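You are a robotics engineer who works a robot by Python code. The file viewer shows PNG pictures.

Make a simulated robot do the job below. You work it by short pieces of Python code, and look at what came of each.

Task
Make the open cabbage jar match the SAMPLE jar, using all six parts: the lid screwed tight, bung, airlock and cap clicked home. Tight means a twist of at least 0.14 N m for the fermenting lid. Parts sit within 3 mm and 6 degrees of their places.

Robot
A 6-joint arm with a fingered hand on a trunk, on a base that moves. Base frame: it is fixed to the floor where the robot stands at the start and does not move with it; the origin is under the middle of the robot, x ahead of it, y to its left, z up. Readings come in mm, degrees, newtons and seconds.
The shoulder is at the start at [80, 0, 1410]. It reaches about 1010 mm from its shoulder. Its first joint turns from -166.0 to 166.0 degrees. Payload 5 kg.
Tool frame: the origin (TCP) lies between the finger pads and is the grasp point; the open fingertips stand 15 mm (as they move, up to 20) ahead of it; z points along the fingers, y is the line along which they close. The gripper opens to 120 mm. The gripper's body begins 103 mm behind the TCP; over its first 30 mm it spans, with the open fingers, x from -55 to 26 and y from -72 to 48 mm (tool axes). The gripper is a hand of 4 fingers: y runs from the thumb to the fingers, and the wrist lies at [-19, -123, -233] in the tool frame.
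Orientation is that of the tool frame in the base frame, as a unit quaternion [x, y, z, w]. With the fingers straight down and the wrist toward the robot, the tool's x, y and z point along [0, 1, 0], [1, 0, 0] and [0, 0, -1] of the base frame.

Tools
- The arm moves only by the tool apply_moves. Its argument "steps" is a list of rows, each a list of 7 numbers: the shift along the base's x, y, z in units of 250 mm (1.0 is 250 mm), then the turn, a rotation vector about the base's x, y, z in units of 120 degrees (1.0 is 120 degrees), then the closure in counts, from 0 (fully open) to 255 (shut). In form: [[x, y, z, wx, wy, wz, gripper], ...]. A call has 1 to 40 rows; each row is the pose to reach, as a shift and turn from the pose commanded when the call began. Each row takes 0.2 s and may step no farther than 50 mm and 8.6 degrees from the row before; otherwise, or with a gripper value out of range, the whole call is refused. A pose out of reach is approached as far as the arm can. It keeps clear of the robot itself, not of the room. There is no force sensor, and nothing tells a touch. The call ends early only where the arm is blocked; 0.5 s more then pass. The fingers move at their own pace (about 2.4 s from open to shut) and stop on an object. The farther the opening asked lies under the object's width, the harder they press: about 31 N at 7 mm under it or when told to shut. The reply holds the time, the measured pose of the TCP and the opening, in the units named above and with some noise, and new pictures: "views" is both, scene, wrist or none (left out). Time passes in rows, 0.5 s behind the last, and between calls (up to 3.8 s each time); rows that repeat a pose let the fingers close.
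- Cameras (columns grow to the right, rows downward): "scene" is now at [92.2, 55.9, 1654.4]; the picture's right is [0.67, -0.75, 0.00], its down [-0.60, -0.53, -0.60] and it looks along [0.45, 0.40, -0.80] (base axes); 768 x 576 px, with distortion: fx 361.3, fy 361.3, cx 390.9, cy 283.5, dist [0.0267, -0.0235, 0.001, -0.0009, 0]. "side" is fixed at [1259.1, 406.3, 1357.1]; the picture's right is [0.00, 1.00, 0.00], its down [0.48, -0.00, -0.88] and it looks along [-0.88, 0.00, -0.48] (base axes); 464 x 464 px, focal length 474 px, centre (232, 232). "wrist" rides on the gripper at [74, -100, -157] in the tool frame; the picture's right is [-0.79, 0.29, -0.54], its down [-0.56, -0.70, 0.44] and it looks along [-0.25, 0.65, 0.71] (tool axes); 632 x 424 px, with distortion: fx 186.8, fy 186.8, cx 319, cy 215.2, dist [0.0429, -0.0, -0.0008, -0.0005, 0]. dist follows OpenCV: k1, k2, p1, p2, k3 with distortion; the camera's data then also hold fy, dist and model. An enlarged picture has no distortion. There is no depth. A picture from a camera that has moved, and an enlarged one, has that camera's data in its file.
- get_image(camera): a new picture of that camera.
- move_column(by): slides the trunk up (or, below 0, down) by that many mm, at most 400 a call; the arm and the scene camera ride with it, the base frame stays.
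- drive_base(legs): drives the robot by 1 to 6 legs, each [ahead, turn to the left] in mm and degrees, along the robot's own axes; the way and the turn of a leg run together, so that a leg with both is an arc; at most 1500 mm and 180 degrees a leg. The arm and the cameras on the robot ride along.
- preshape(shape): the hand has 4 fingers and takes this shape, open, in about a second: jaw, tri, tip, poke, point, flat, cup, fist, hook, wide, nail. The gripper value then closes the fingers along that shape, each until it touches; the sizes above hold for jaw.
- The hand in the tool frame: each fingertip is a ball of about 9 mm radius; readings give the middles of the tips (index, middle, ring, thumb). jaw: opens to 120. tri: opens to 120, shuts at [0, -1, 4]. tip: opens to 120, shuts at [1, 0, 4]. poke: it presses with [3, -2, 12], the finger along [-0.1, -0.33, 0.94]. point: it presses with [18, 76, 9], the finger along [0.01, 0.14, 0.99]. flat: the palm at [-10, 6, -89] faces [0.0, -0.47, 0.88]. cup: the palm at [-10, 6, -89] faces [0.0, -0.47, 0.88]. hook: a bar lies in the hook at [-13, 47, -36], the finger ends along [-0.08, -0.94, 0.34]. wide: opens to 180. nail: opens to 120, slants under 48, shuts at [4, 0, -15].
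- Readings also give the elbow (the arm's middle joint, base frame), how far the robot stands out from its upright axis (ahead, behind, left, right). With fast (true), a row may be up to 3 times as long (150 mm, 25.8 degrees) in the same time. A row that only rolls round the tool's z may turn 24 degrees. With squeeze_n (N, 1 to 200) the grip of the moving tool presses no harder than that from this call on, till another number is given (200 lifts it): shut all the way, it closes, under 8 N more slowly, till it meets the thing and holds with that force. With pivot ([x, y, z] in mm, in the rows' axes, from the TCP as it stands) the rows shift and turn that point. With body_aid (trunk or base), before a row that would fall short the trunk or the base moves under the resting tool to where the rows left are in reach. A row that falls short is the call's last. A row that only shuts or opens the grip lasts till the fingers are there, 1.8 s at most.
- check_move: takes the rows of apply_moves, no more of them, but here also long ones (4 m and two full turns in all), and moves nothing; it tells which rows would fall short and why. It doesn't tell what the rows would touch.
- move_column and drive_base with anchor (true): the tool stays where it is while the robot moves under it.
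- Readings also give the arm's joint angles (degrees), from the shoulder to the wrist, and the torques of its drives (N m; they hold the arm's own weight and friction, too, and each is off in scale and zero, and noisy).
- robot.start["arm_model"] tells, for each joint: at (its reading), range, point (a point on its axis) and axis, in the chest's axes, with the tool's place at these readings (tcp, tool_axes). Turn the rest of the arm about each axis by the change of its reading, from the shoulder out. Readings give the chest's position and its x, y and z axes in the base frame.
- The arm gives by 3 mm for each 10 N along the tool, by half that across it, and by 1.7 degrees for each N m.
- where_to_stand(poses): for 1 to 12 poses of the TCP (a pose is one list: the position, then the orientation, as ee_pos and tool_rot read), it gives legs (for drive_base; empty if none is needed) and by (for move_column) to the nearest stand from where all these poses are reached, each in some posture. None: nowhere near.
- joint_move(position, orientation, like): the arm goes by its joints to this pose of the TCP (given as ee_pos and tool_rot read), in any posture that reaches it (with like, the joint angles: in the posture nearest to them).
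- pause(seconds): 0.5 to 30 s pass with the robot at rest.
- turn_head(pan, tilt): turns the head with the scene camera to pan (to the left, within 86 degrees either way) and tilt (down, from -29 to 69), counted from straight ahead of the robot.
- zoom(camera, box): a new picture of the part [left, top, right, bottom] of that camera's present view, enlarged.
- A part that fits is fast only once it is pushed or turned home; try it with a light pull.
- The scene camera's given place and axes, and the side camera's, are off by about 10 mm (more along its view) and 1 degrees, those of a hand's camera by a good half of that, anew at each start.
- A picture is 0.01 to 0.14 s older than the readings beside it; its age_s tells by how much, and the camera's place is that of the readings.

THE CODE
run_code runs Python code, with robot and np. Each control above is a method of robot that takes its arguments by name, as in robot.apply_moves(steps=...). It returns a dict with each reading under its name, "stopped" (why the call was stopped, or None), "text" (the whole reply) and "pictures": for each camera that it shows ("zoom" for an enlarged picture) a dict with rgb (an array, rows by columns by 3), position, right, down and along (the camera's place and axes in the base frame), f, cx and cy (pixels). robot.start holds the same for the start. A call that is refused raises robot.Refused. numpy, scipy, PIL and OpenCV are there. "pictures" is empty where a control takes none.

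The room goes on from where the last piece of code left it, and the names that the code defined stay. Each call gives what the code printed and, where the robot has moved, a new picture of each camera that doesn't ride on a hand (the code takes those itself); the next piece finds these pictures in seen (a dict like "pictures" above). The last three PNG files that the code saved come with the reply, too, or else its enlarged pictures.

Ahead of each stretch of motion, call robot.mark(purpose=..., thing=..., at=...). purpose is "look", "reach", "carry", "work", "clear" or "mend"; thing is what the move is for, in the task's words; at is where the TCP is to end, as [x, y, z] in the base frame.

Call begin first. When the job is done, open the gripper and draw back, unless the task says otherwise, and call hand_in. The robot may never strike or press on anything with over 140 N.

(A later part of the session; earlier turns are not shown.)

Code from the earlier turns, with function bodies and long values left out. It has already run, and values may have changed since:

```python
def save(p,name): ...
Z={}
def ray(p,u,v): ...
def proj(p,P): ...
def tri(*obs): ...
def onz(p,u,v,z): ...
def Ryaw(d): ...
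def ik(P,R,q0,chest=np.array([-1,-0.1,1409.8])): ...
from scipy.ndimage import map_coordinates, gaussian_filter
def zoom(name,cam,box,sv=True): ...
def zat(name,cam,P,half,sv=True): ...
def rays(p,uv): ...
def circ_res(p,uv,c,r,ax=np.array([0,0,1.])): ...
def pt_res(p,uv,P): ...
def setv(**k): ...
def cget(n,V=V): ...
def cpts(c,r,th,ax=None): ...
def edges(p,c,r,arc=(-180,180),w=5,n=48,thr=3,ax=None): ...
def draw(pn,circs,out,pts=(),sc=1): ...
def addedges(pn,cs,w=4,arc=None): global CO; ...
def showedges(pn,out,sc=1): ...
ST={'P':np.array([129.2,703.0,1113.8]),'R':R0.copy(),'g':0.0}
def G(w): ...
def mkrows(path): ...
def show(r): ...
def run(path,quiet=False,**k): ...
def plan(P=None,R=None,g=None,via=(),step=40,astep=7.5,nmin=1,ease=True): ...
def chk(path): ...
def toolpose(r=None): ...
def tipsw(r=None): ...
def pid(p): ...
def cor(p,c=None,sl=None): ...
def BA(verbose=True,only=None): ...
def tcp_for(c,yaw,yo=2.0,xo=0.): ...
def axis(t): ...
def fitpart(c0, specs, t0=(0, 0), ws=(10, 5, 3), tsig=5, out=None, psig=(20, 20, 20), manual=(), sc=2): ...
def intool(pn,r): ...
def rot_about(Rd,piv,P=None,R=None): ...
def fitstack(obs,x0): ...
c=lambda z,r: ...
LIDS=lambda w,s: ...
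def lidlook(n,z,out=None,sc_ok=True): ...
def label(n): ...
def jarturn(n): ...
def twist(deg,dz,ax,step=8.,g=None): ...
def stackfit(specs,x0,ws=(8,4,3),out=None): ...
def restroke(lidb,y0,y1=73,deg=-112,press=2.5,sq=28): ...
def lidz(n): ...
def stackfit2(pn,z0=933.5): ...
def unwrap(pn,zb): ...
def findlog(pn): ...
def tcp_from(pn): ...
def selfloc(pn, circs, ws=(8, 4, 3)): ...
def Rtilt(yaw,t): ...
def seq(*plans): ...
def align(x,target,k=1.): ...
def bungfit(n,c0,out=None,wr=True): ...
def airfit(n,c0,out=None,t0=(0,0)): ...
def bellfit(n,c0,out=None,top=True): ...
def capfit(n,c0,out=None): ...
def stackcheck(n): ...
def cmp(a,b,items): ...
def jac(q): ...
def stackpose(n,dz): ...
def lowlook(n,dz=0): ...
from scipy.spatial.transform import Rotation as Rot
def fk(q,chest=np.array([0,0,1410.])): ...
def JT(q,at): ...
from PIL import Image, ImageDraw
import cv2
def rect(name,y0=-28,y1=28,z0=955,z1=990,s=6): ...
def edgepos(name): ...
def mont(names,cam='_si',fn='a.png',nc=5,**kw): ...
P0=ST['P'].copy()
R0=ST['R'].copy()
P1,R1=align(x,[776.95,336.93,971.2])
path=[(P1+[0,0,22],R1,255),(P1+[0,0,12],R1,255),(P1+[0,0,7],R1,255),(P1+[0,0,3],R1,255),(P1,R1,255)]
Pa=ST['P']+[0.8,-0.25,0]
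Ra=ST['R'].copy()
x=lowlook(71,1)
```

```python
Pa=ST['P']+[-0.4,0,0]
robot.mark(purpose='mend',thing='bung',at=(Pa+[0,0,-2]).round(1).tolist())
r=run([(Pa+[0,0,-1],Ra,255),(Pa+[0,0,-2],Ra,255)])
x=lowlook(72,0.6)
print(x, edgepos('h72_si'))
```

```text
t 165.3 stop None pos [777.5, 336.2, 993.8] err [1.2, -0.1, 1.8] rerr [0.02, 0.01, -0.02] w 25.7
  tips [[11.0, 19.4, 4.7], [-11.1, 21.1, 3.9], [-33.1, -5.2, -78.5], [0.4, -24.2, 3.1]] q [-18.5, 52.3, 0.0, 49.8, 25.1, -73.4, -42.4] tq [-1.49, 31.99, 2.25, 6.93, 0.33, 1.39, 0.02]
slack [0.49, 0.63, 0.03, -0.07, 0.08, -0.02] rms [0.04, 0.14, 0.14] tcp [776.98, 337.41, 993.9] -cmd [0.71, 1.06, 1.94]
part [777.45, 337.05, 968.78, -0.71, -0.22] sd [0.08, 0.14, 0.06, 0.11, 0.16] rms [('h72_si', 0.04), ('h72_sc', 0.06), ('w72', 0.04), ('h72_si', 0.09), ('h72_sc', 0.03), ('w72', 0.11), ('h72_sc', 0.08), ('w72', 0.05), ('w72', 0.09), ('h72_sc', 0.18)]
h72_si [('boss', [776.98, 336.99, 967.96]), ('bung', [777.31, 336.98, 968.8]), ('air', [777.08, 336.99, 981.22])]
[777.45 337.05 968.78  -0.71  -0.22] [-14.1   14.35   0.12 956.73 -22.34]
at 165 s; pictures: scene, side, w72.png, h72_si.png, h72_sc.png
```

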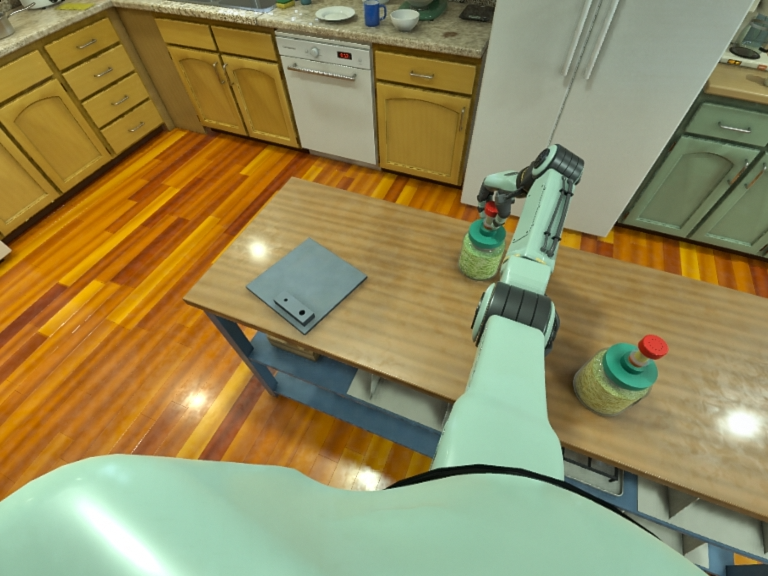

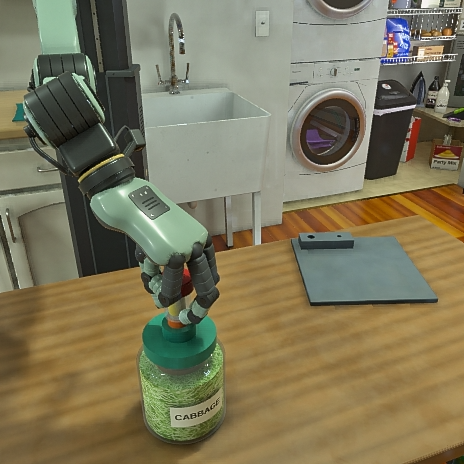

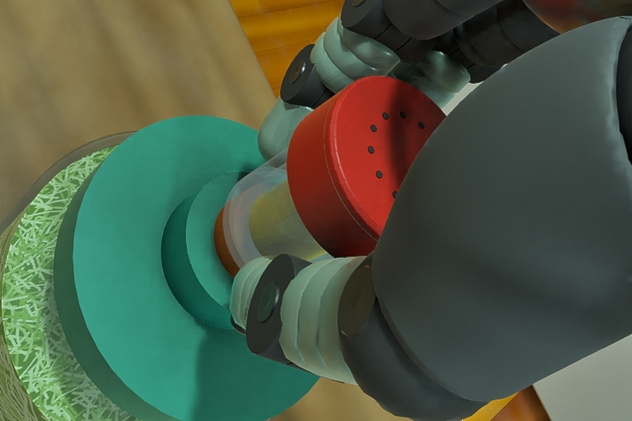

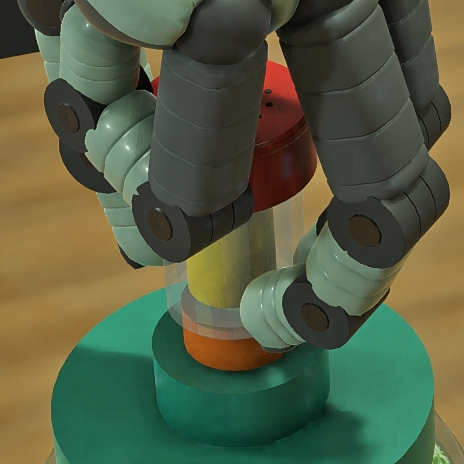

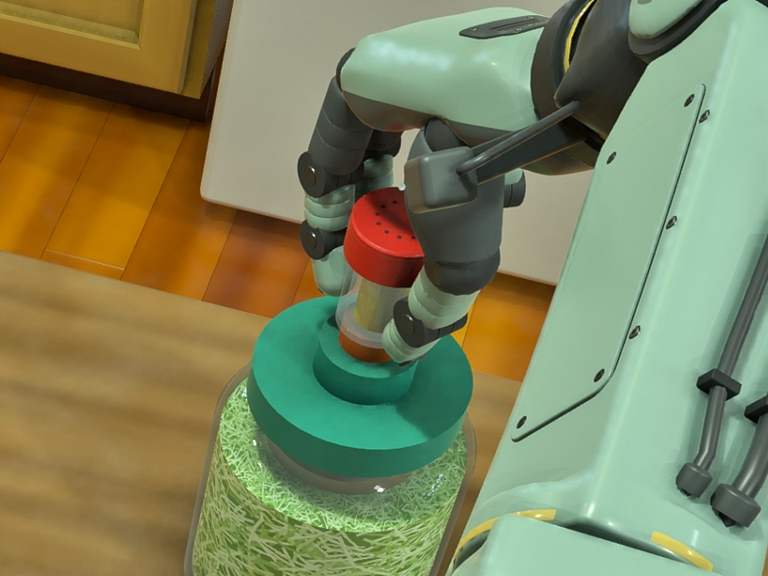

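```python
Pa=ST['P']+[-0.4,-0.15,0]
P1,Ra=rot_about(Rot.from_rotvec(np.radians([-0.2,0.7,0])).as_matrix(),np.array([777.0,337,990.]),Pa,ST['R'])
robot.mark(purpose='mend',thing='bung',at=(P1+[0,0,-1.5]).round(1).tolist())
r=run([(P1+[0,0,-0.5],Ra,255),(P1+[0,0,-1.5],Ra,255)])
x=lowlook(73,0.3)
print(x, edgepos('h73_si'))
```

```text
t 165.9 stop None pos [777.5, 336.6, 993.2] err [1.6, 0.4, 2.7] rerr [0.05, -0.4, -0.13] w 26.2
  tips [[10.7, 21.7, 5.4], [-11.1, 21.1, 3.9], [-33.1, -5.2, -78.5], [-0.3, -23.4, 3.0]] q [-18.5, 52.4, 0.0, 49.5, 24.9, -73.5, -42.3] tq [-1.27, 30.99, 2.09, 5.99, 0.08, 0.58, 0.08]
slack [0.23, -0.57, 0.85, 0.1, 0.05, -0.01] rms [0.07, 0.14, 0.14] tcp [776.92, 337.12, 993.04] -cmd [1.03, 0.92, 2.57]
part [777.48, 336.94, 968.03, -0.14, -0.11] sd [0.08, 0.14, 0.06, 0.11, 0.17] rms [('h73_si', 0.04), ('h73_sc', 0.09), ('w73', 0.03), ('h73_si', 0.09), ('h73_sc', 0.05), ('w73', 0.06), ('h73_sc', 0.13), ('w73', 0.03), ('w73', 0.14), ('h73_sc', 0.18)]
h73_si [('boss', [776.99, 336.97, 968.0]), ('bung', [777.55, 337.01, 968.07]), ('air', [777.42, 337.03, 980.41])]
[777.48 336.94 968.03  -0.14  -0.11] [-14.3   13.44  -0.43 955.9  -22.35]
at 166 s; pictures: scene, side, w73.png, h73_si.png, h73_sc.png
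```

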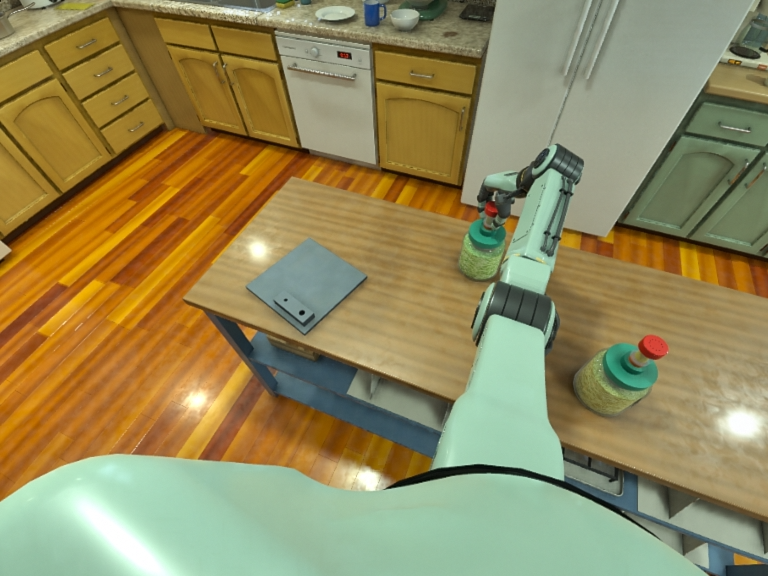

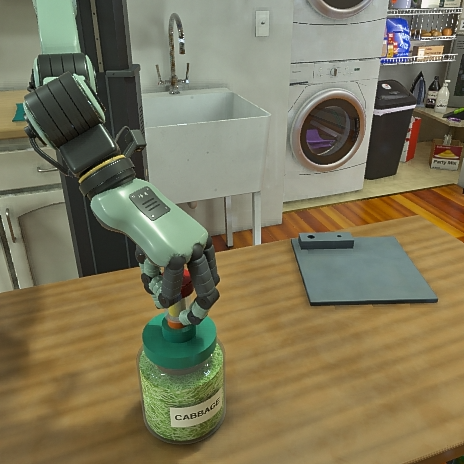

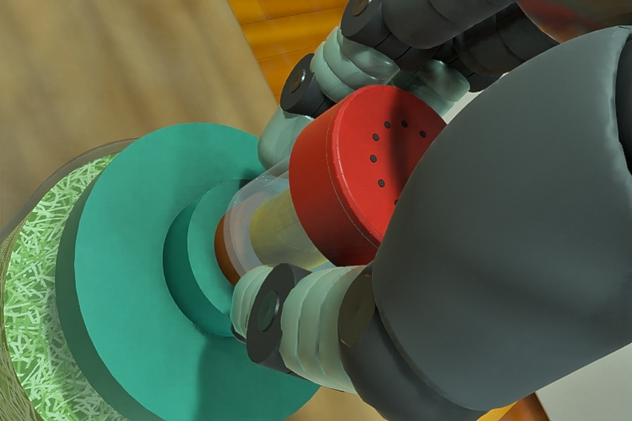

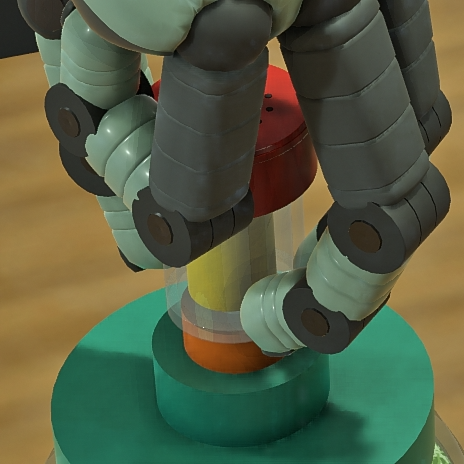

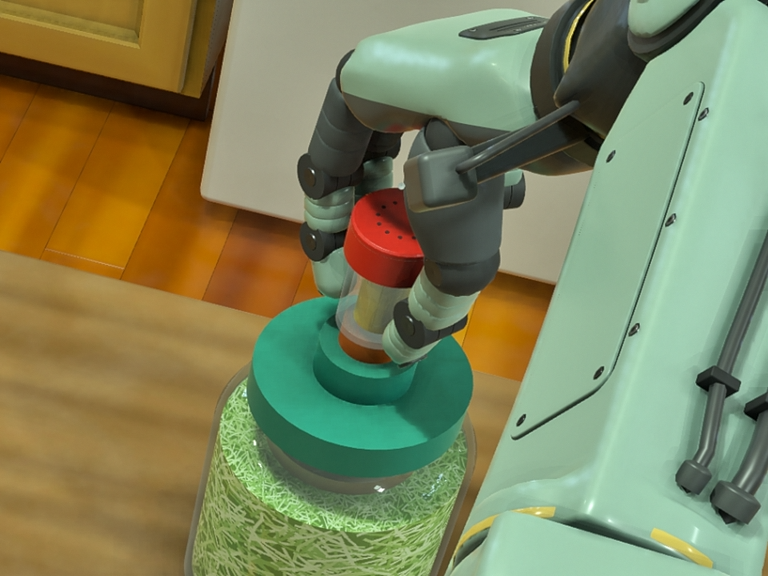

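```python
Pz=ST['P'].copy()
robot.mark(purpose='mend',thing='bung',at=(Pz+[0,0,3.6]).round(1).tolist())
r=run([(Pz+[0,0,2],Ra,255),(Pz+[0,0,3.6],Ra,255)])
x=lowlook(74,0.1)
print(x, edgepos('h74_si'))
q=robot.get_image(camera='side'); print([k for k in q.keys()])
```

```text
t 166.5 stop None pos [774.9, 336.3, 993.5] err [-1.0, 0.1, -0.6] rerr [-0.09, -0.49, -0.13] w 26.2
  tips [[10.7, 21.7, 5.4], [-11.1, 21.1, 3.9], [-33.1, -5.2, -78.5], [-0.3, -23.4, 3.0]] q [-18.6, 52.3, 0.0, 50.0, 24.8, -73.9, -42.1] tq [-1.34, 33.74, 2.2, 7.8, 0.57, 0.97, 0.13]
slack [-0.02, -0.18, 0.68, 0.04, 0.02, -0.02] rms [0.06, 0.16, 0.14] tcp [776.07, 336.83, 993.52] -cmd [0.18, 0.62, -0.55]
part [776.96, 336.64, 968.25, -0.98, -0.08] sd [0.08, 0.14, 0.06, 0.11, 0.17] rms [('h74_si', 0.04), ('h74_sc', 0.09), ('w74', 0.0), ('h74_si', 0.09), ('h74_sc', 0.05), ('w74', 0.06), ('h74_sc', 0.11), ('w74', 0.04), ('w74', 0.16), ('h74_sc', 0.17)]
h74_si [('boss', [776.97, 336.94, 968.01]), ('bung', [776.82, 336.58, 968.32]), ('air', [776.44, 336.61, 980.68])]
[776.96 336.64 968.25  -0.98  -0.08] [-14.43  14.23  -0.1  956.71 -22.35]
['stopped', 'text', 'taken', 'pictures']
at 167 s; pictures: scene, side, w74.png, h74_si.png, h74_sc.png
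```

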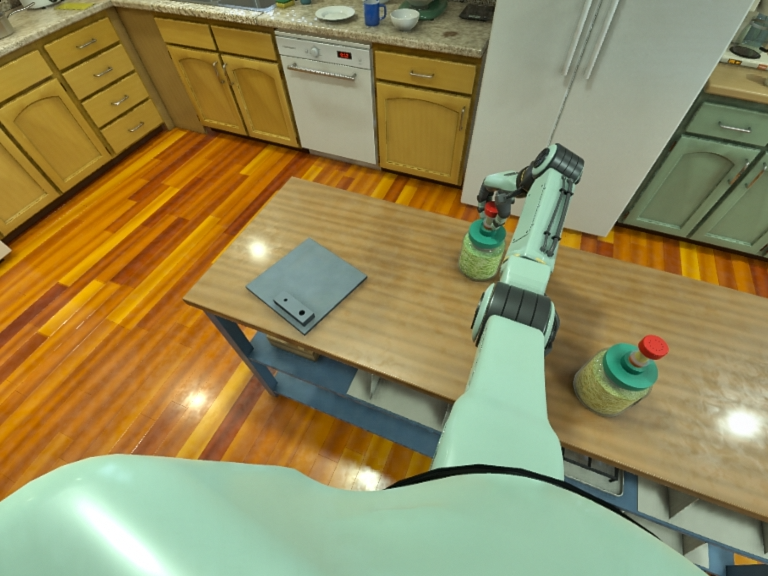

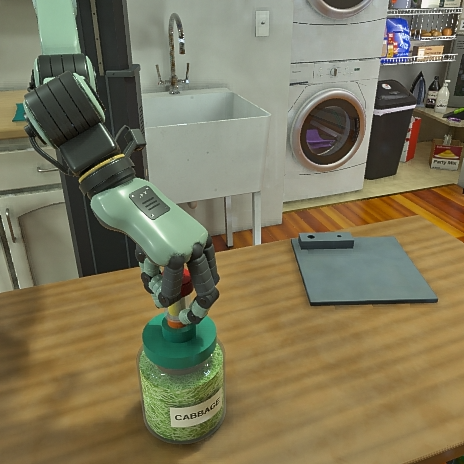

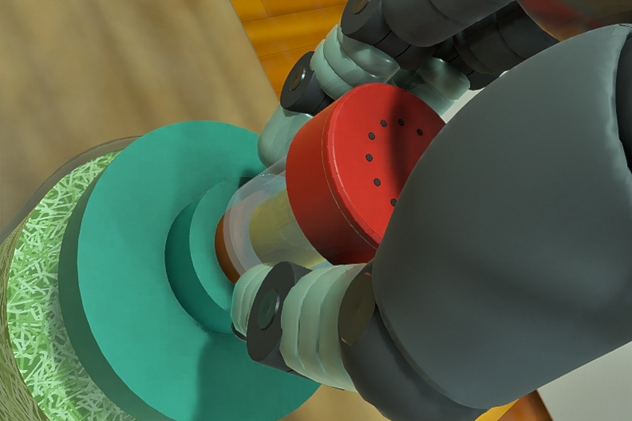

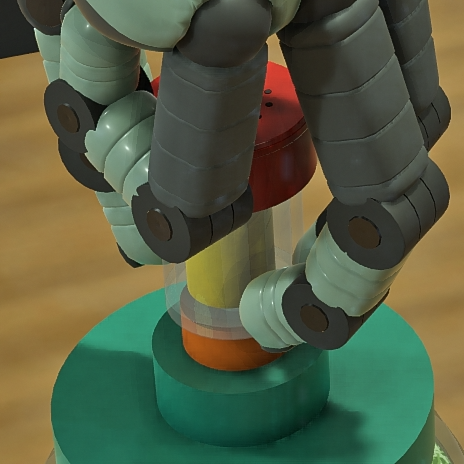

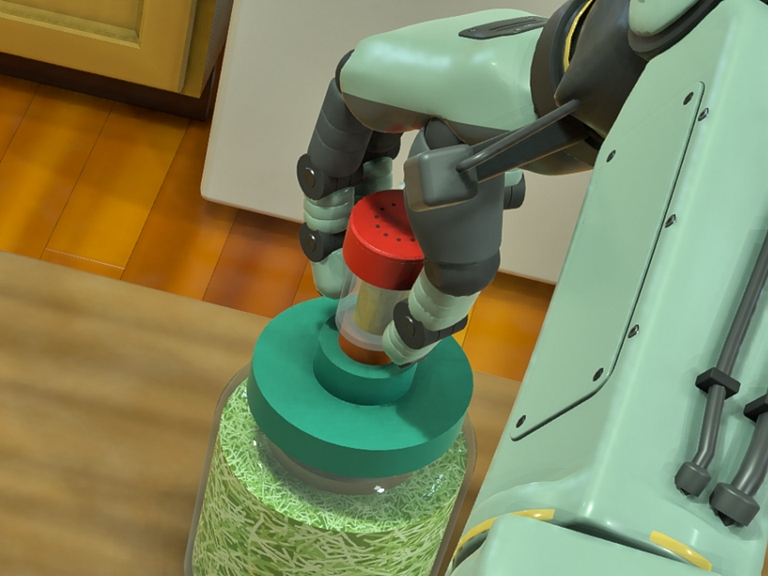

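```python
def reg(n1,n2,box):
    a=rect(n1,*box,s=12).astype('f4'); b=rect(n2,*box,s=12).astype('f4')
    a=a[...,0]-a[...,1]; b=b[...,0]-b[...,1]
    a=gaussian_filter(a,2); b=gaussian_filter(b,2)
    w=np.eye(2,3,dtype='f4')
    cc,w=cv2.findTransformECC(a,b,w,cv2.MOTION_TRANSLATION,(3,200,1e-7),None,1)
    return np.array([w[0,2]/12,-w[1,2]/12,cc])
for n in ['h41','h44','h45','h47','h48','h49','k49','h50','k50','h51','k55','k61']:
    try: print(n, reg('h46_si',n+'_si',(-17,3,966.5,973)), reg('h46_si',n+'_si',(-24,-20,966.5,970)))
    except Exception as e: print(n,'x')
print(mont(['h45','h46','h48','h50','h51','k61'],nc=3,y0=-24,y1=24,z0=964,z1=990,s=12))
```

```text
h41 x
h44 [-0.    0.13  0.99] [-0.06 -0.15  1.  ]
h45 [-0.01  0.13  1.  ] [0.07 0.34 1.  ]
h47 [-0.03  0.12  1.  ] [-0.02 -0.07  0.98]
h48 [-0.01  0.14  1.  ] [ 0.04 -0.08  0.98]
h49 [ 0.45 -0.03  0.94] [0.07 0.28 0.99]
k49 [ 0.51 -1.1   0.95] [0.18 0.63 1.  ]
h50 [ 0.32 -0.43  1.  ] [ 0.05 -0.05  0.98]
k50 [ 0.32 -0.43  1.  ] [0.18 0.53 1.  ]
h51 [-0.22  0.12  1.  ] [0.01 0.05 0.97]
k55 [-0.22 -0.37  1.  ] [0.03 0.12 0.95]
k61 [-0.3   0.22  1.  ] [0.02 0.04 0.99]
(624, 1728, 3)
at 167 s; pictures: a.png
```

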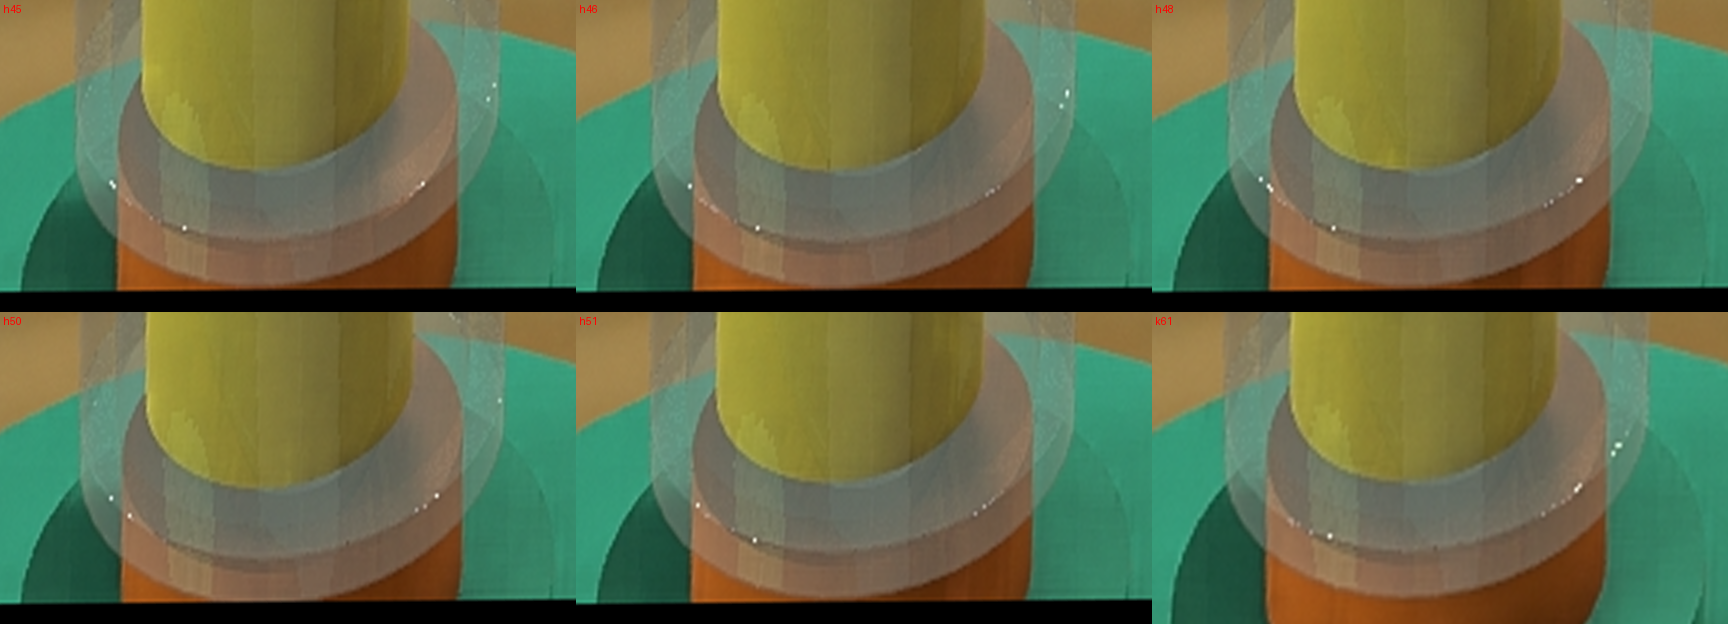

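```python
def rectc(name,y0,y1,z0,z1,s=12):
    p=cor(Z[name]); c=np.array([776.95,336.93,0])
    d=c-np.array(p['position']); d[2]=0; d/=np.linalg.norm(d); e=np.array([d[1],-d[0],0])
    ys=np.arange(y0,y1,1/s); zs=np.arange(z1,z0,-1/s)
    Y,Zz=np.meshgrid(ys,zs)
    Pw=(c+Y[...,None]*e+Zz[...,None]*np.array([0,0,1.])).reshape(-1,3)
    d=Pw-np.array(p['position'])
    u=p['cx']+p['f']*(d@np.array(p['right']))/(d@np.array(p['along'])); v=p['cy']+p['f']*(d@np.array(p['down']))/(d@np.array(p['along']))
    return cv2.remap(np.ascontiguousarray(p['rgb']),u.reshape(Y.shape).astype('f4'),v.reshape(Y.shape).astype('f4'),cv2.INTER_CUBIC)
def regc(n1,n2,box):
    a=rectc(n1,*box).astype('f4'); b=rectc(n2,*box).astype('f4')
    a=gaussian_filter(a[...,0]-a[...,1],3); b=gaussian_filter(b[...,0]-b[...,1],3)
    w=np.eye(2,3,dtype='f4')
    cc,w=cv2.findTransformECC(a,b,w,cv2.MOTION_TRANSLATION,(3,200,1e-7),None,1)
    return np.array([w[0,2]/12,-w[1,2]/12,cc])
ns=['h44','h45','h46','h47','h48','h49','h50','h51','k55','k61']
tiles=[]
for n in ns:
    try: print(n,regc('h45_sc',n+'_sc',(-17,6,952,965)),regc('h45_sc',n+'_sc',(-55,-20,880,900)))
    except Exception as e: print(n,'x',e)
    im=Image.fromarray(rectc(n+'_sc',-28,28,930,1055,5)); ImageDraw.Draw(im).text((3,3),n,fill=(255,0,0)); tiles.append(np.array(im))
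Image.fromarray(np.vstack([np.hstack(tiles[:5]),np.hstack(tiles[5:])])).save('a.png')
```

```text
h44 [0.04 0.04 1.  ] [0.09 0.01 1.  ]
h45 [ 0. -0.  1.] [-0.  0.  1.]
h46 [0.08 0.07 1.  ] [0.09 0.15 1.  ]
h47 [0.02 0.09 1.  ] [0.03 0.08 1.  ]
h48 [-0.03 -0.01  1.  ] [-0.01  0.14  1.  ]
h49 [-0.16  0.93  1.  ] [-0.02  0.06  1.  ]
h50 [-0.34  0.45  1.  ] [0.02 0.16 1.  ]
h51 [0.31 0.57 1.  ] [0.06 0.12 0.99]
k55 [0.23 0.19 1.  ] [0.06 0.24 1.  ]
k61 [ 0.13 -0.65  1.  ] [ 0.09 -0.24  1.  ]
at 167 s; pictures: a.png
```

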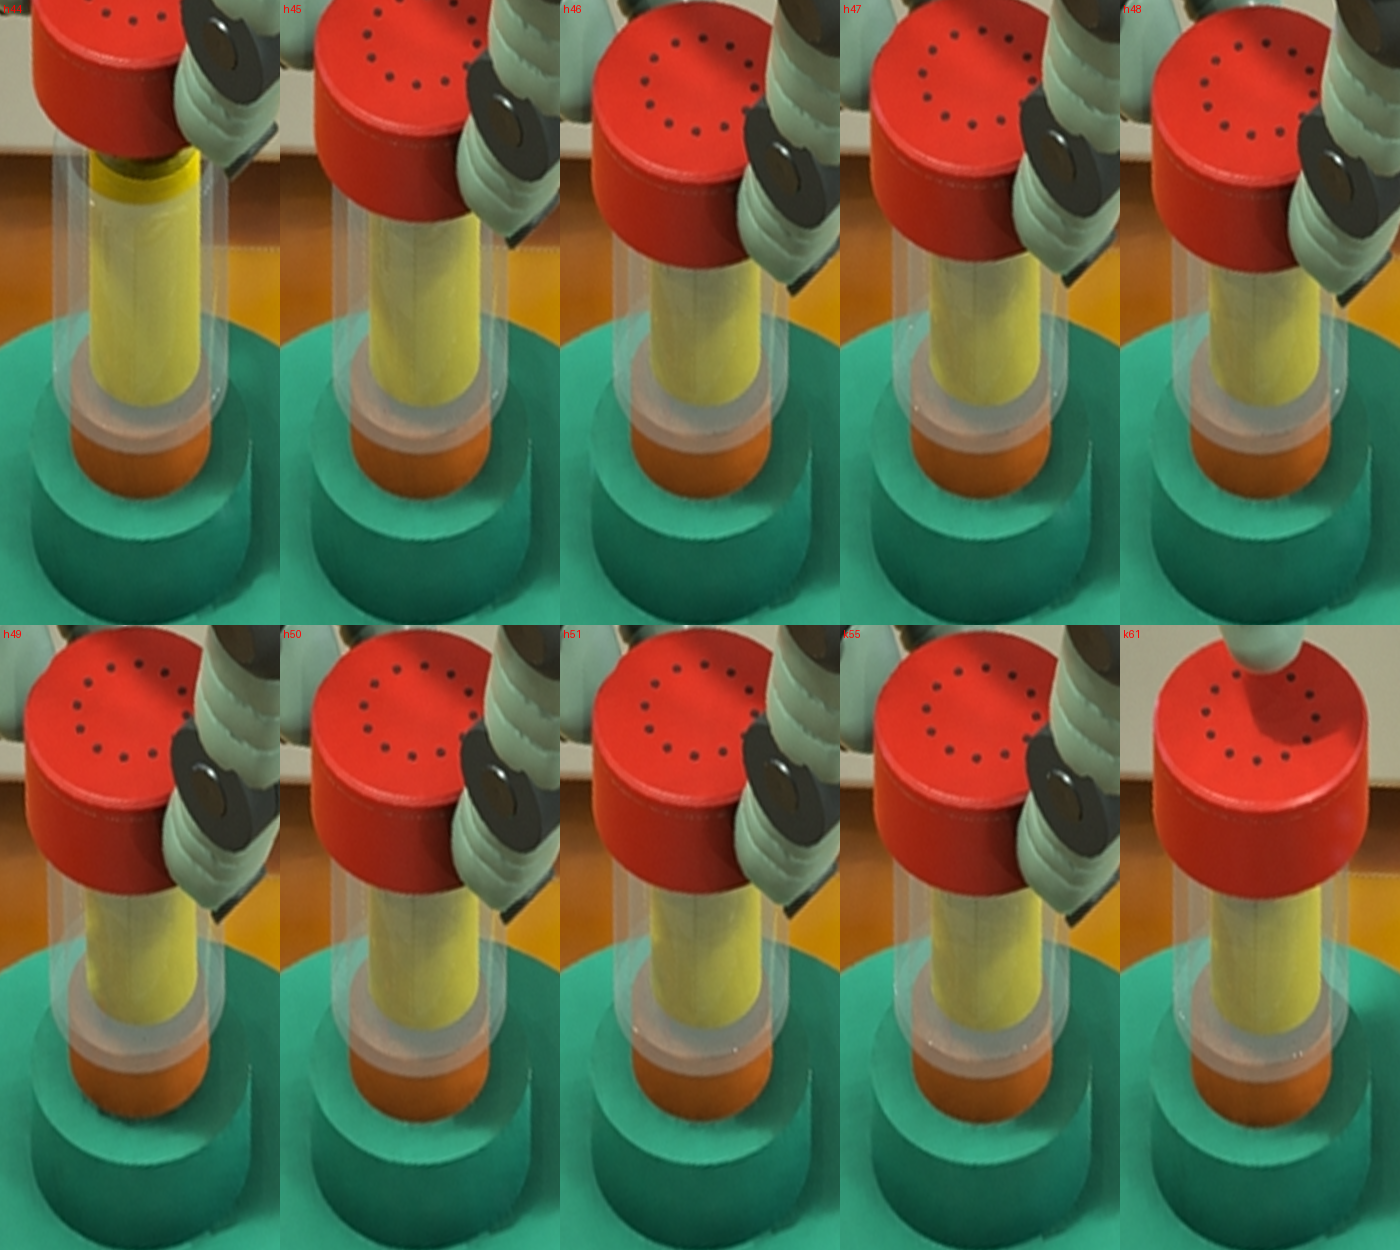

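```python
P0=ST['P'].copy();R0=ST['R'].copy()
Pend=P0+[0.3,0.1,16]
robot.mark(purpose='mend',thing='bung',at=Pend.round(1).tolist())
d=np.array([-0.75,0.66,0])
path=[(P0+[0,0,4],R0,255),(P0+[0,0,14],R0,255)]
for s,h in [(4,40),(25,72),(60,92),(100,100),(120,100),(100,96),(60,84),(25,66),(6,44),(0,27)]:
    path.append((P0+d*s+[0,0,h],R0,255))
path.append((Pend,R0,255))
r=run(path)
x=lowlook(75,16)
print(x)
```

```text
t 169.6 stop None pos [773.0, 338.2, 1009.8] err [-3.2, 1.9, -0.3] rerr [-0.02, 0.21, -0.13] w 24.5
  tips [[12.9, 20.5, 4.7], [-11.0, 22.1, 5.1], [-33.1, -5.2, -78.5], [1.0, -23.8, 3.0]] q [-18.6, 53.1, 0.0, 51.0, 24.8, -76.0, -41.0] tq [-1.28, 35.61, 2.3, 8.87, 0.72, 1.4, 0.16]
slack [-0.0, 0.11, 0.99, -0.0, 0.04, -0.03] rms [0.05, 0.12, 0.16] tcp [774.93, 338.35, 1008.92] -cmd [-1.27, 2.05, -1.15]
part [774.26, 338.66, 982.87, 2.11, -0.3] sd [0.08, 0.14, 0.06, 0.11, 0.17] rms [('h75_si', 0.16), ('h75_sc', 0.07), ('w75', 0.05), ('h75_si', 0.2), ('h75_sc', 0.04), ('w75', 0.19), ('h75_sc', 0.08), ('w75', 0.05), ('w75', 0.06), ('h75_sc', 0.15)]
h75_si [('boss', [776.98, 336.92, 968.01]), ('bung', [774.79, 338.96, 982.77]), ('air', [775.39, 338.9, 995.21])]
[774.26 338.66 982.87   2.11  -0.3 ]
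at 170 s; pictures: scene, side, w75.png, h75_si.png, h75_sc.png
```

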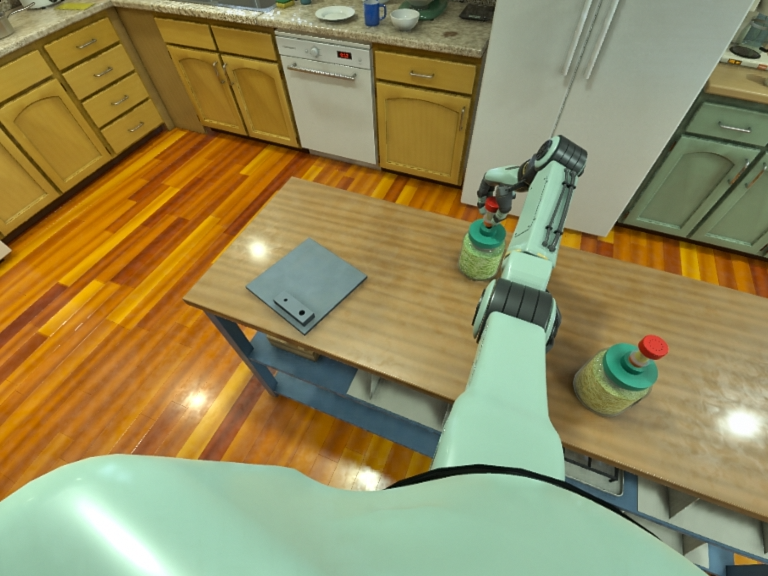

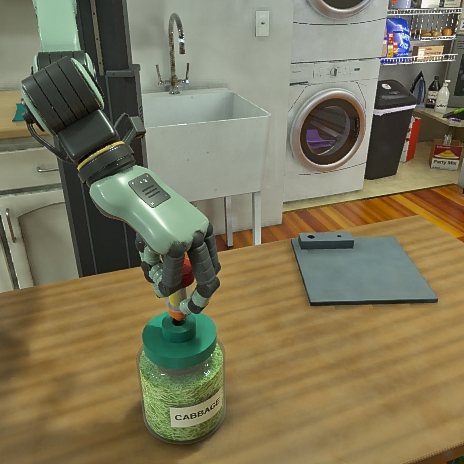

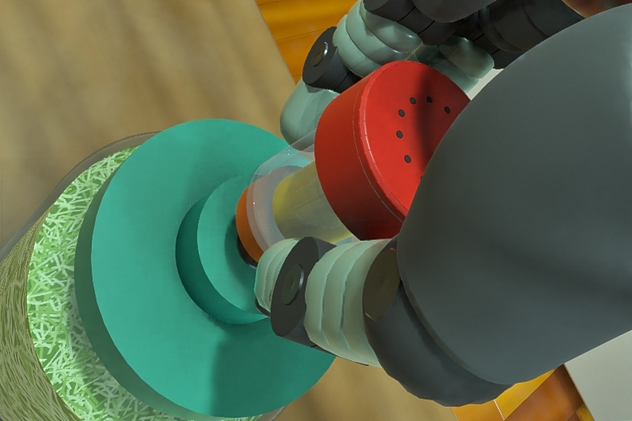

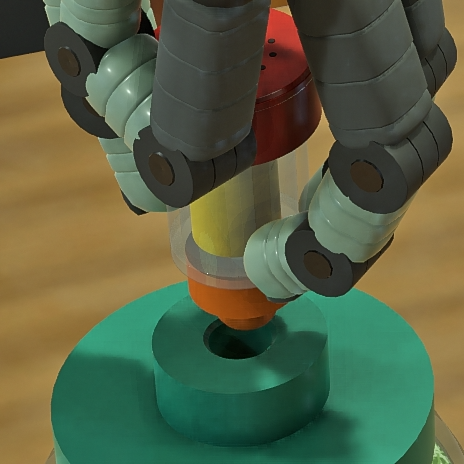

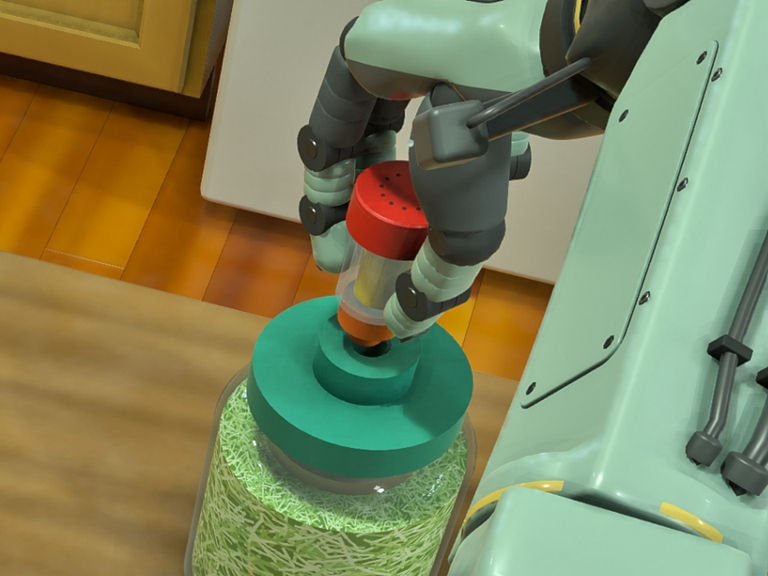

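```python
P1,R1=align(x,[776.95-0.7,336.93+0.6,978.8])
robot.mark(purpose='mend',thing='bung',at=P1.round(1).tolist())
r=run([((P1+ST['P'])/2+[0,0,1],R1,255),(P1,R1,255)])
x=lowlook(76,10.8)
print(x)
```

```text
t 170.4 stop None pos [777.6, 335.8, 1006.4] err [0.4, 0.5, 0.3] rerr [0.02, 0.02, -0.17] w 24.5
  tips [[12.9, 20.5, 4.7], [-11.0, 22.1, 5.1], [-33.1, -5.2, -78.5], [1.0, -23.8, 3.0]] q [-18.8, 51.5, 0.0, 53.5, 23.8, -75.0, -41.6] tq [-1.43, 36.45, 2.42, 8.37, 0.73, 1.37, 0.21]
slack [-0.81, 0.37, 0.51, -0.06, -0.04, -0.02] rms [0.05, 0.14, 0.07] tcp [777.31, 336.3, 1005.2] -cmd [0.13, 0.98, -0.87]
part [777.66, 336.36, 979.3, -0.22, 0.13] sd [0.08, 0.14, 0.06, 0.11, 0.17] rms [('h76_si', 0.11), ('h76_sc', 0.05), ('w76', 0.05), ('h76_si', 0.19), ('h76_sc', 0.08), ('w76', 0.17), ('h76_sc', 0.11), ('w76', 0.04), ('w76', 0.12), ('h76_sc', 0.32)]
h76_si [('boss', [777.04, 336.97, 968.06]), ('bung', [777.65, 336.44, 979.28]), ('air', [777.59, 336.58, 991.79])]
[777.66 336.36 979.3   -0.22   0.13]
at 170 s; pictures: scene, side, w76.png, h76_si.png, h76_sc.png
```

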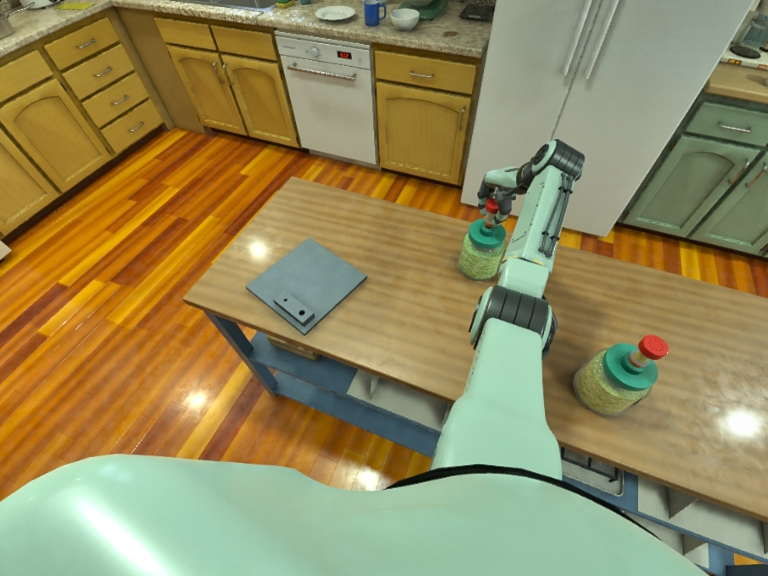

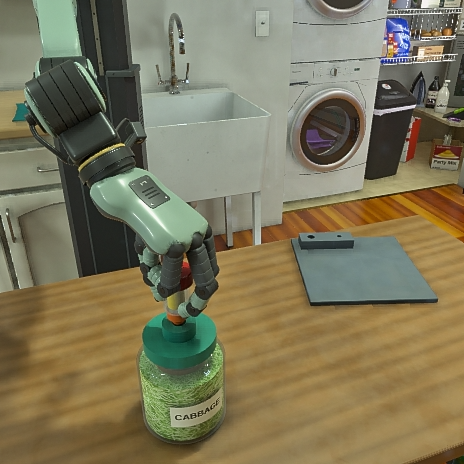

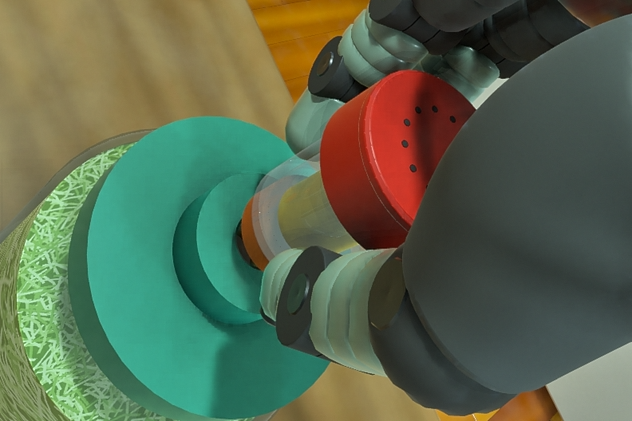

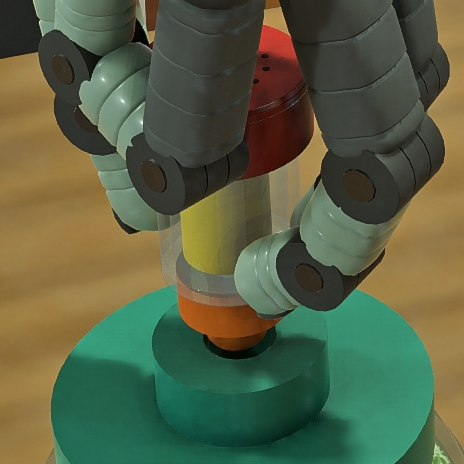

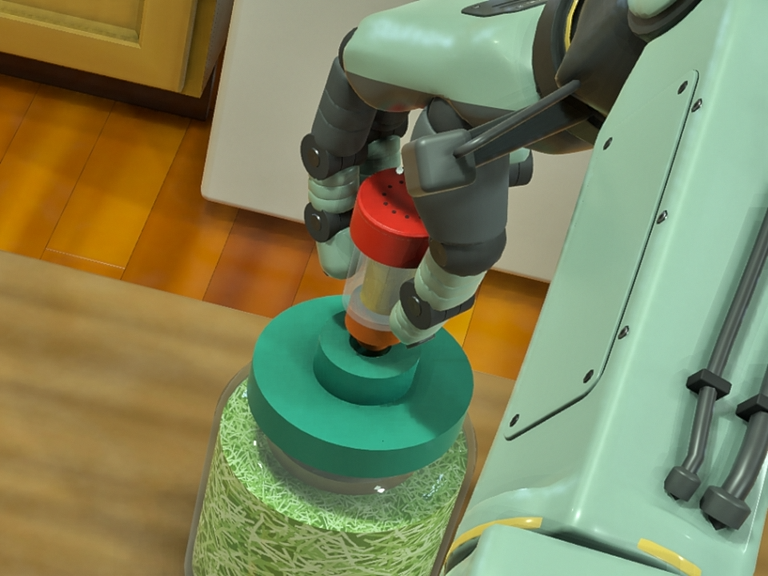

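```python
P0=ST['P'].copy();R0=ST['R'].copy()
Pend=P0+[-1.5,0.45,-16.6]
robot.mark(purpose='mend',thing='bung',at=Pend.round(1).tolist())
r=run([(P0+[-0.7,0.55,-2],R0,255),(P0+[-0.8,0.55,-7],R0,255),(P0+[-1.0,0.5,-12],R0,255),(Pend,R0,255)])
x=lowlook(77,0)
print(x, edgepos('h77_si'))
```

```text
t 171.5 stop None pos [778.0, 336.1, 993.4] err [2.3, 0.3, 3.9] rerr [0.1, -0.12, -0.17] w 25.4
  tips [[12.4, 20.3, 5.6], [-12.0, 20.6, 4.5], [-33.1, -5.2, -78.5], [1.0, -23.8, 3.0]] q [-18.9, 51.3, 0.0, 51.6, 24.0, -72.9, -42.4] tq [-1.69, 30.54, 2.2, 6.08, 0.19, 0.99, 0.12]
slack [-0.6, 0.65, -0.04, -0.06, -0.05, 0.01] rms [0.06, 0.13, 0.06] tcp [776.98, 337.58, 992.91] -cmd [1.31, 1.82, 3.44]
part [777.3, 337.34, 968.02, -0.1, -0.08] sd [0.08, 0.14, 0.06, 0.11, 0.17] rms [('h77_si', 0.05), ('h77_sc', 0.1), ('w77', 0.01), ('h77_si', 0.1), ('h77_sc', 0.04), ('w77', 0.04), ('h77_sc', 0.11), ('w77', 0.07), ('w77', 0.12), ('h77_sc', 0.18)]
h77_si [('boss', [777.0, 336.99, 967.98]), ('bung', [777.39, 337.41, 968.08]), ('air', [777.27, 337.46, 980.4])]
[777.3  337.34 968.02  -0.1   -0.08] [-13.81  12.77  -0.52 956.05 -22.36]
at 171 s; pictures: scene, side, w77.png, h77_si.png, h77_sc.png
```

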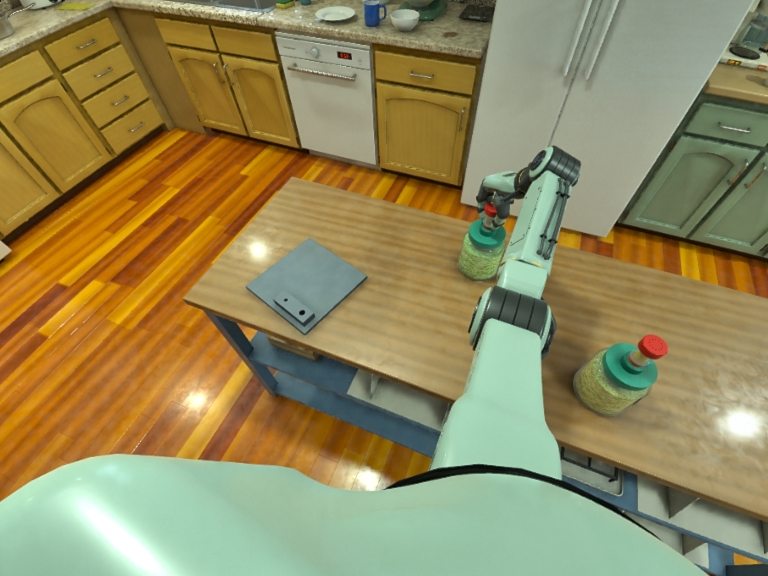

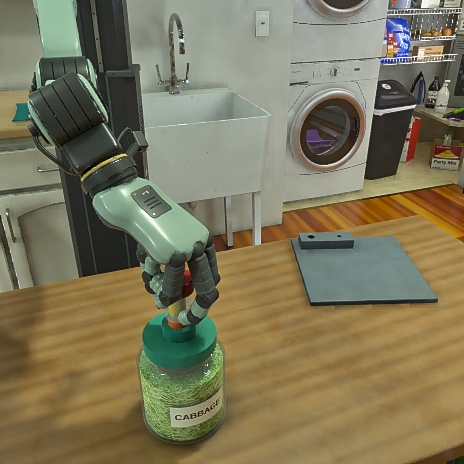

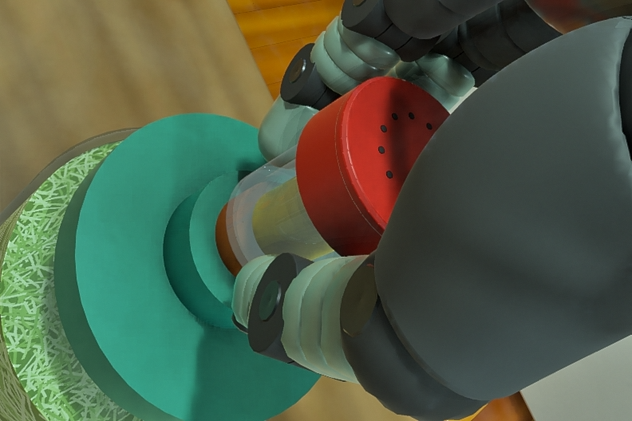

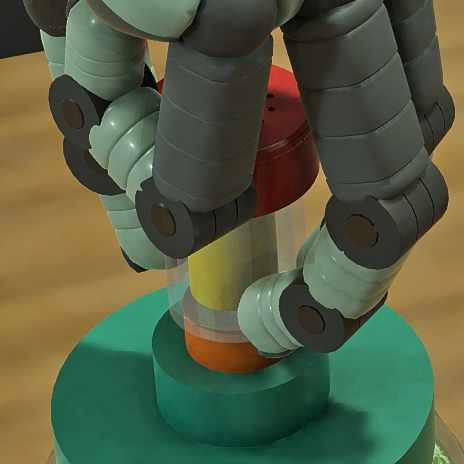

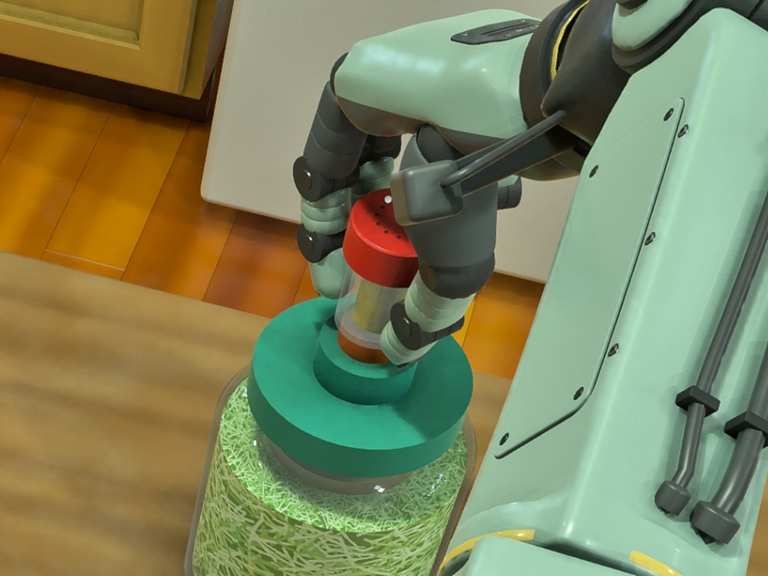

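```python
def reg2(n1,n2,box,ch='o'):
    a=rect(n1,*box,s=12).astype('f4'); b=rect(n2,*box,s=12).astype('f4')
    f=(lambda i:i[...,0]-i[...,1]) if ch=='o' else (lambda i:i[...,0]-i[...,2])
    a=gaussian_filter(f(a),2); b=gaussian_filter(f(b),2)
    w=np.eye(2,3,dtype='f4')
    cc,w=cv2.findTransformECC(a,b,w,cv2.MOTION_TRANSLATION,(3,200,1e-7),None,1)
    return np.array([w[0,2]/12,-w[1,2]/12])
for ref,ns in [('k61',['h32','h33','h34','h35','h40','h41','h47','k50','k51','k54','k55','k58','k60','h62','h63','h66','h71','h72','h73','h74','h77'])]:
    for n in ns:
        out=[]
        for box in [(-17,3,954.5,962),(-17,3,965,972)]:
            try: out.append(reg2(ref+'_si',n+'_si',box))
            except Exception as e: out.append(np.array([np.nan]*2))
        print(n,'bung',out[0],'air',out[1],'diff',out[1]-out[0])
```

```text
h32 bung [ 0.29 -0.14] air [ 0.57 -4.32] diff [ 0.28 -4.18]
h33 bung [ 0.29 -0.18] air [ 0.56 -3.17] diff [ 0.27 -2.99]
h34 bung [ 0.31 -0.22] air [ 0.36 -0.86] diff [ 0.04 -0.63]
h35 bung [ 0.28 -0.18] air [ 0.44 -3.62] diff [ 0.15 -3.43]
h40 bung [ 0.24 -0.09] air [ 0.33 -0.12] diff [ 0.08 -0.03]
h41 bung [ 0.22 -0.07] air [ 0.31 -0.03] diff [0.09 0.04]
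h47 bung [ 0.25 -0.11] air [ 0.26 -0.04] diff [0.01 0.08]
k50 bung [ 0.6  -0.57] air [ 0.63 -0.62] diff [ 0.03 -0.05]
k51 bung [ 0.21 -0.32] air [ 0.1  -0.11] diff [-0.11  0.21]
k54 bung [ 0.05 -0.55] air [ 0.08 -0.59] diff [ 0.03 -0.03]
k55 bung [ 0.04 -0.57] air [ 0.08 -0.61] diff [ 0.04 -0.04]
k58 bung [0.21 1.18] air [0.06 1.37] diff [-0.16  0.18]
k60 bung [-0.01 -0.  ] air [ 0.   -0.01] diff [ 0.01 -0.01]
h62 bung [-0.05  0.  ] air [-0.02 -0.07] diff [ 0.03 -0.08]
h63 bung [ 0.14 -0.49] air [-0.03 -0.59] diff [-0.17 -0.1 ]
h66 bung [ 0.45 -0.25] air [ 0.38 -0.43] diff [-0.08 -0.18]
h71 bung [0.32 0.5 ] air [0.19 0.64] diff [-0.12  0.15]
h72 bung [0.37 0.1 ] air [0.23 0.27] diff [-0.14  0.18]
h73 bung [ 0.22 -0.69] air [ 0.13 -0.85] diff [-0.09 -0.16]
h74 bung [-0.01  0.1 ] air [-0.08  0.28] diff [-0.07  0.18]
h77 bung [ 0.66 -0.55] air [ 0.57 -0.77] diff [-0.09 -0.22]
at 171 s; pictures: none, as the robot has not moved
```

```python
CEN=np.array([776.92,336.87])
P0=ST['P'].copy();R0=ST['R'].copy()   # pressed ~7 N; free-hand neutral for flush is ~+4.6
Pc=P0+[0.25,-0.35,4.6+1.2-1.2]
robot.mark(purpose='mend',thing='bung',at=Pc.round(1).tolist())
up=P0+[0.5,-0.35,0]
r=run([(up+[0,0,6],R0,255),(up+[0,0,12],R0,255),(up+[0,0,17],R0,255),(up+[0,0,13],R0,255),(up+[0,0,9],R0,255),(up+[0,0,6],R0,255),(Pc,R0,255)],squeeze_n=10)
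x=lowlook(78,1.2)
print(x, x[:2]-CEN, edgepos('h78_si'))
```

```text
t 172.9 stop None pos [775.9, 336.5, 994.5] err [-0.0, 1.1, 0.4] rerr [-0.06, 0.16, -0.14] w 24.6
  tips [[12.2, 21.1, 4.4], [-12.2, 22.5, 4.2], [-33.1, -5.2, -78.5], [0.1, -23.4, 3.6]] q [-18.7, 51.1, 0.0, 52.5, 24.0, -73.8, -42.1] tq [-0.39, 33.45, 2.25, 8.07, 0.22, 1.27, 0.03]
slack [-0.25, 0.43, 0.21, -0.03, -0.0, -0.0] rms [0.07, 0.14, 0.14] tcp [776.28, 336.34, 995.11] -cmd [0.35, 0.92, 1.04]
part [776.88, 336.13, 969.26, -0.12, -0.14] sd [0.08, 0.14, 0.06, 0.11, 0.17] rms [('h78_si', 0.04), ('h78_sc', 0.37), ('w78', 0.15), ('h78_si', 0.11), ('h78_sc', 0.06), ('w78', 0.11), ('h78_sc', 0.07), ('w78', 0.05), ('w78', 0.08), ('h78_sc', 0.18)]
h78_si [('boss', [776.97, 336.96, 967.99]), ('bung', [776.86, 336.15, 969.23]), ('air', [776.84, 336.22, 981.69])]
[776.88 336.13 969.26  -0.12  -0.14] [-0.04 -0.74] [-14.65  14.38  -0.13 957.48 -22.37]
at 173 s; pictures: scene, side, w78.png, h78_si.png, h78_sc.png
```

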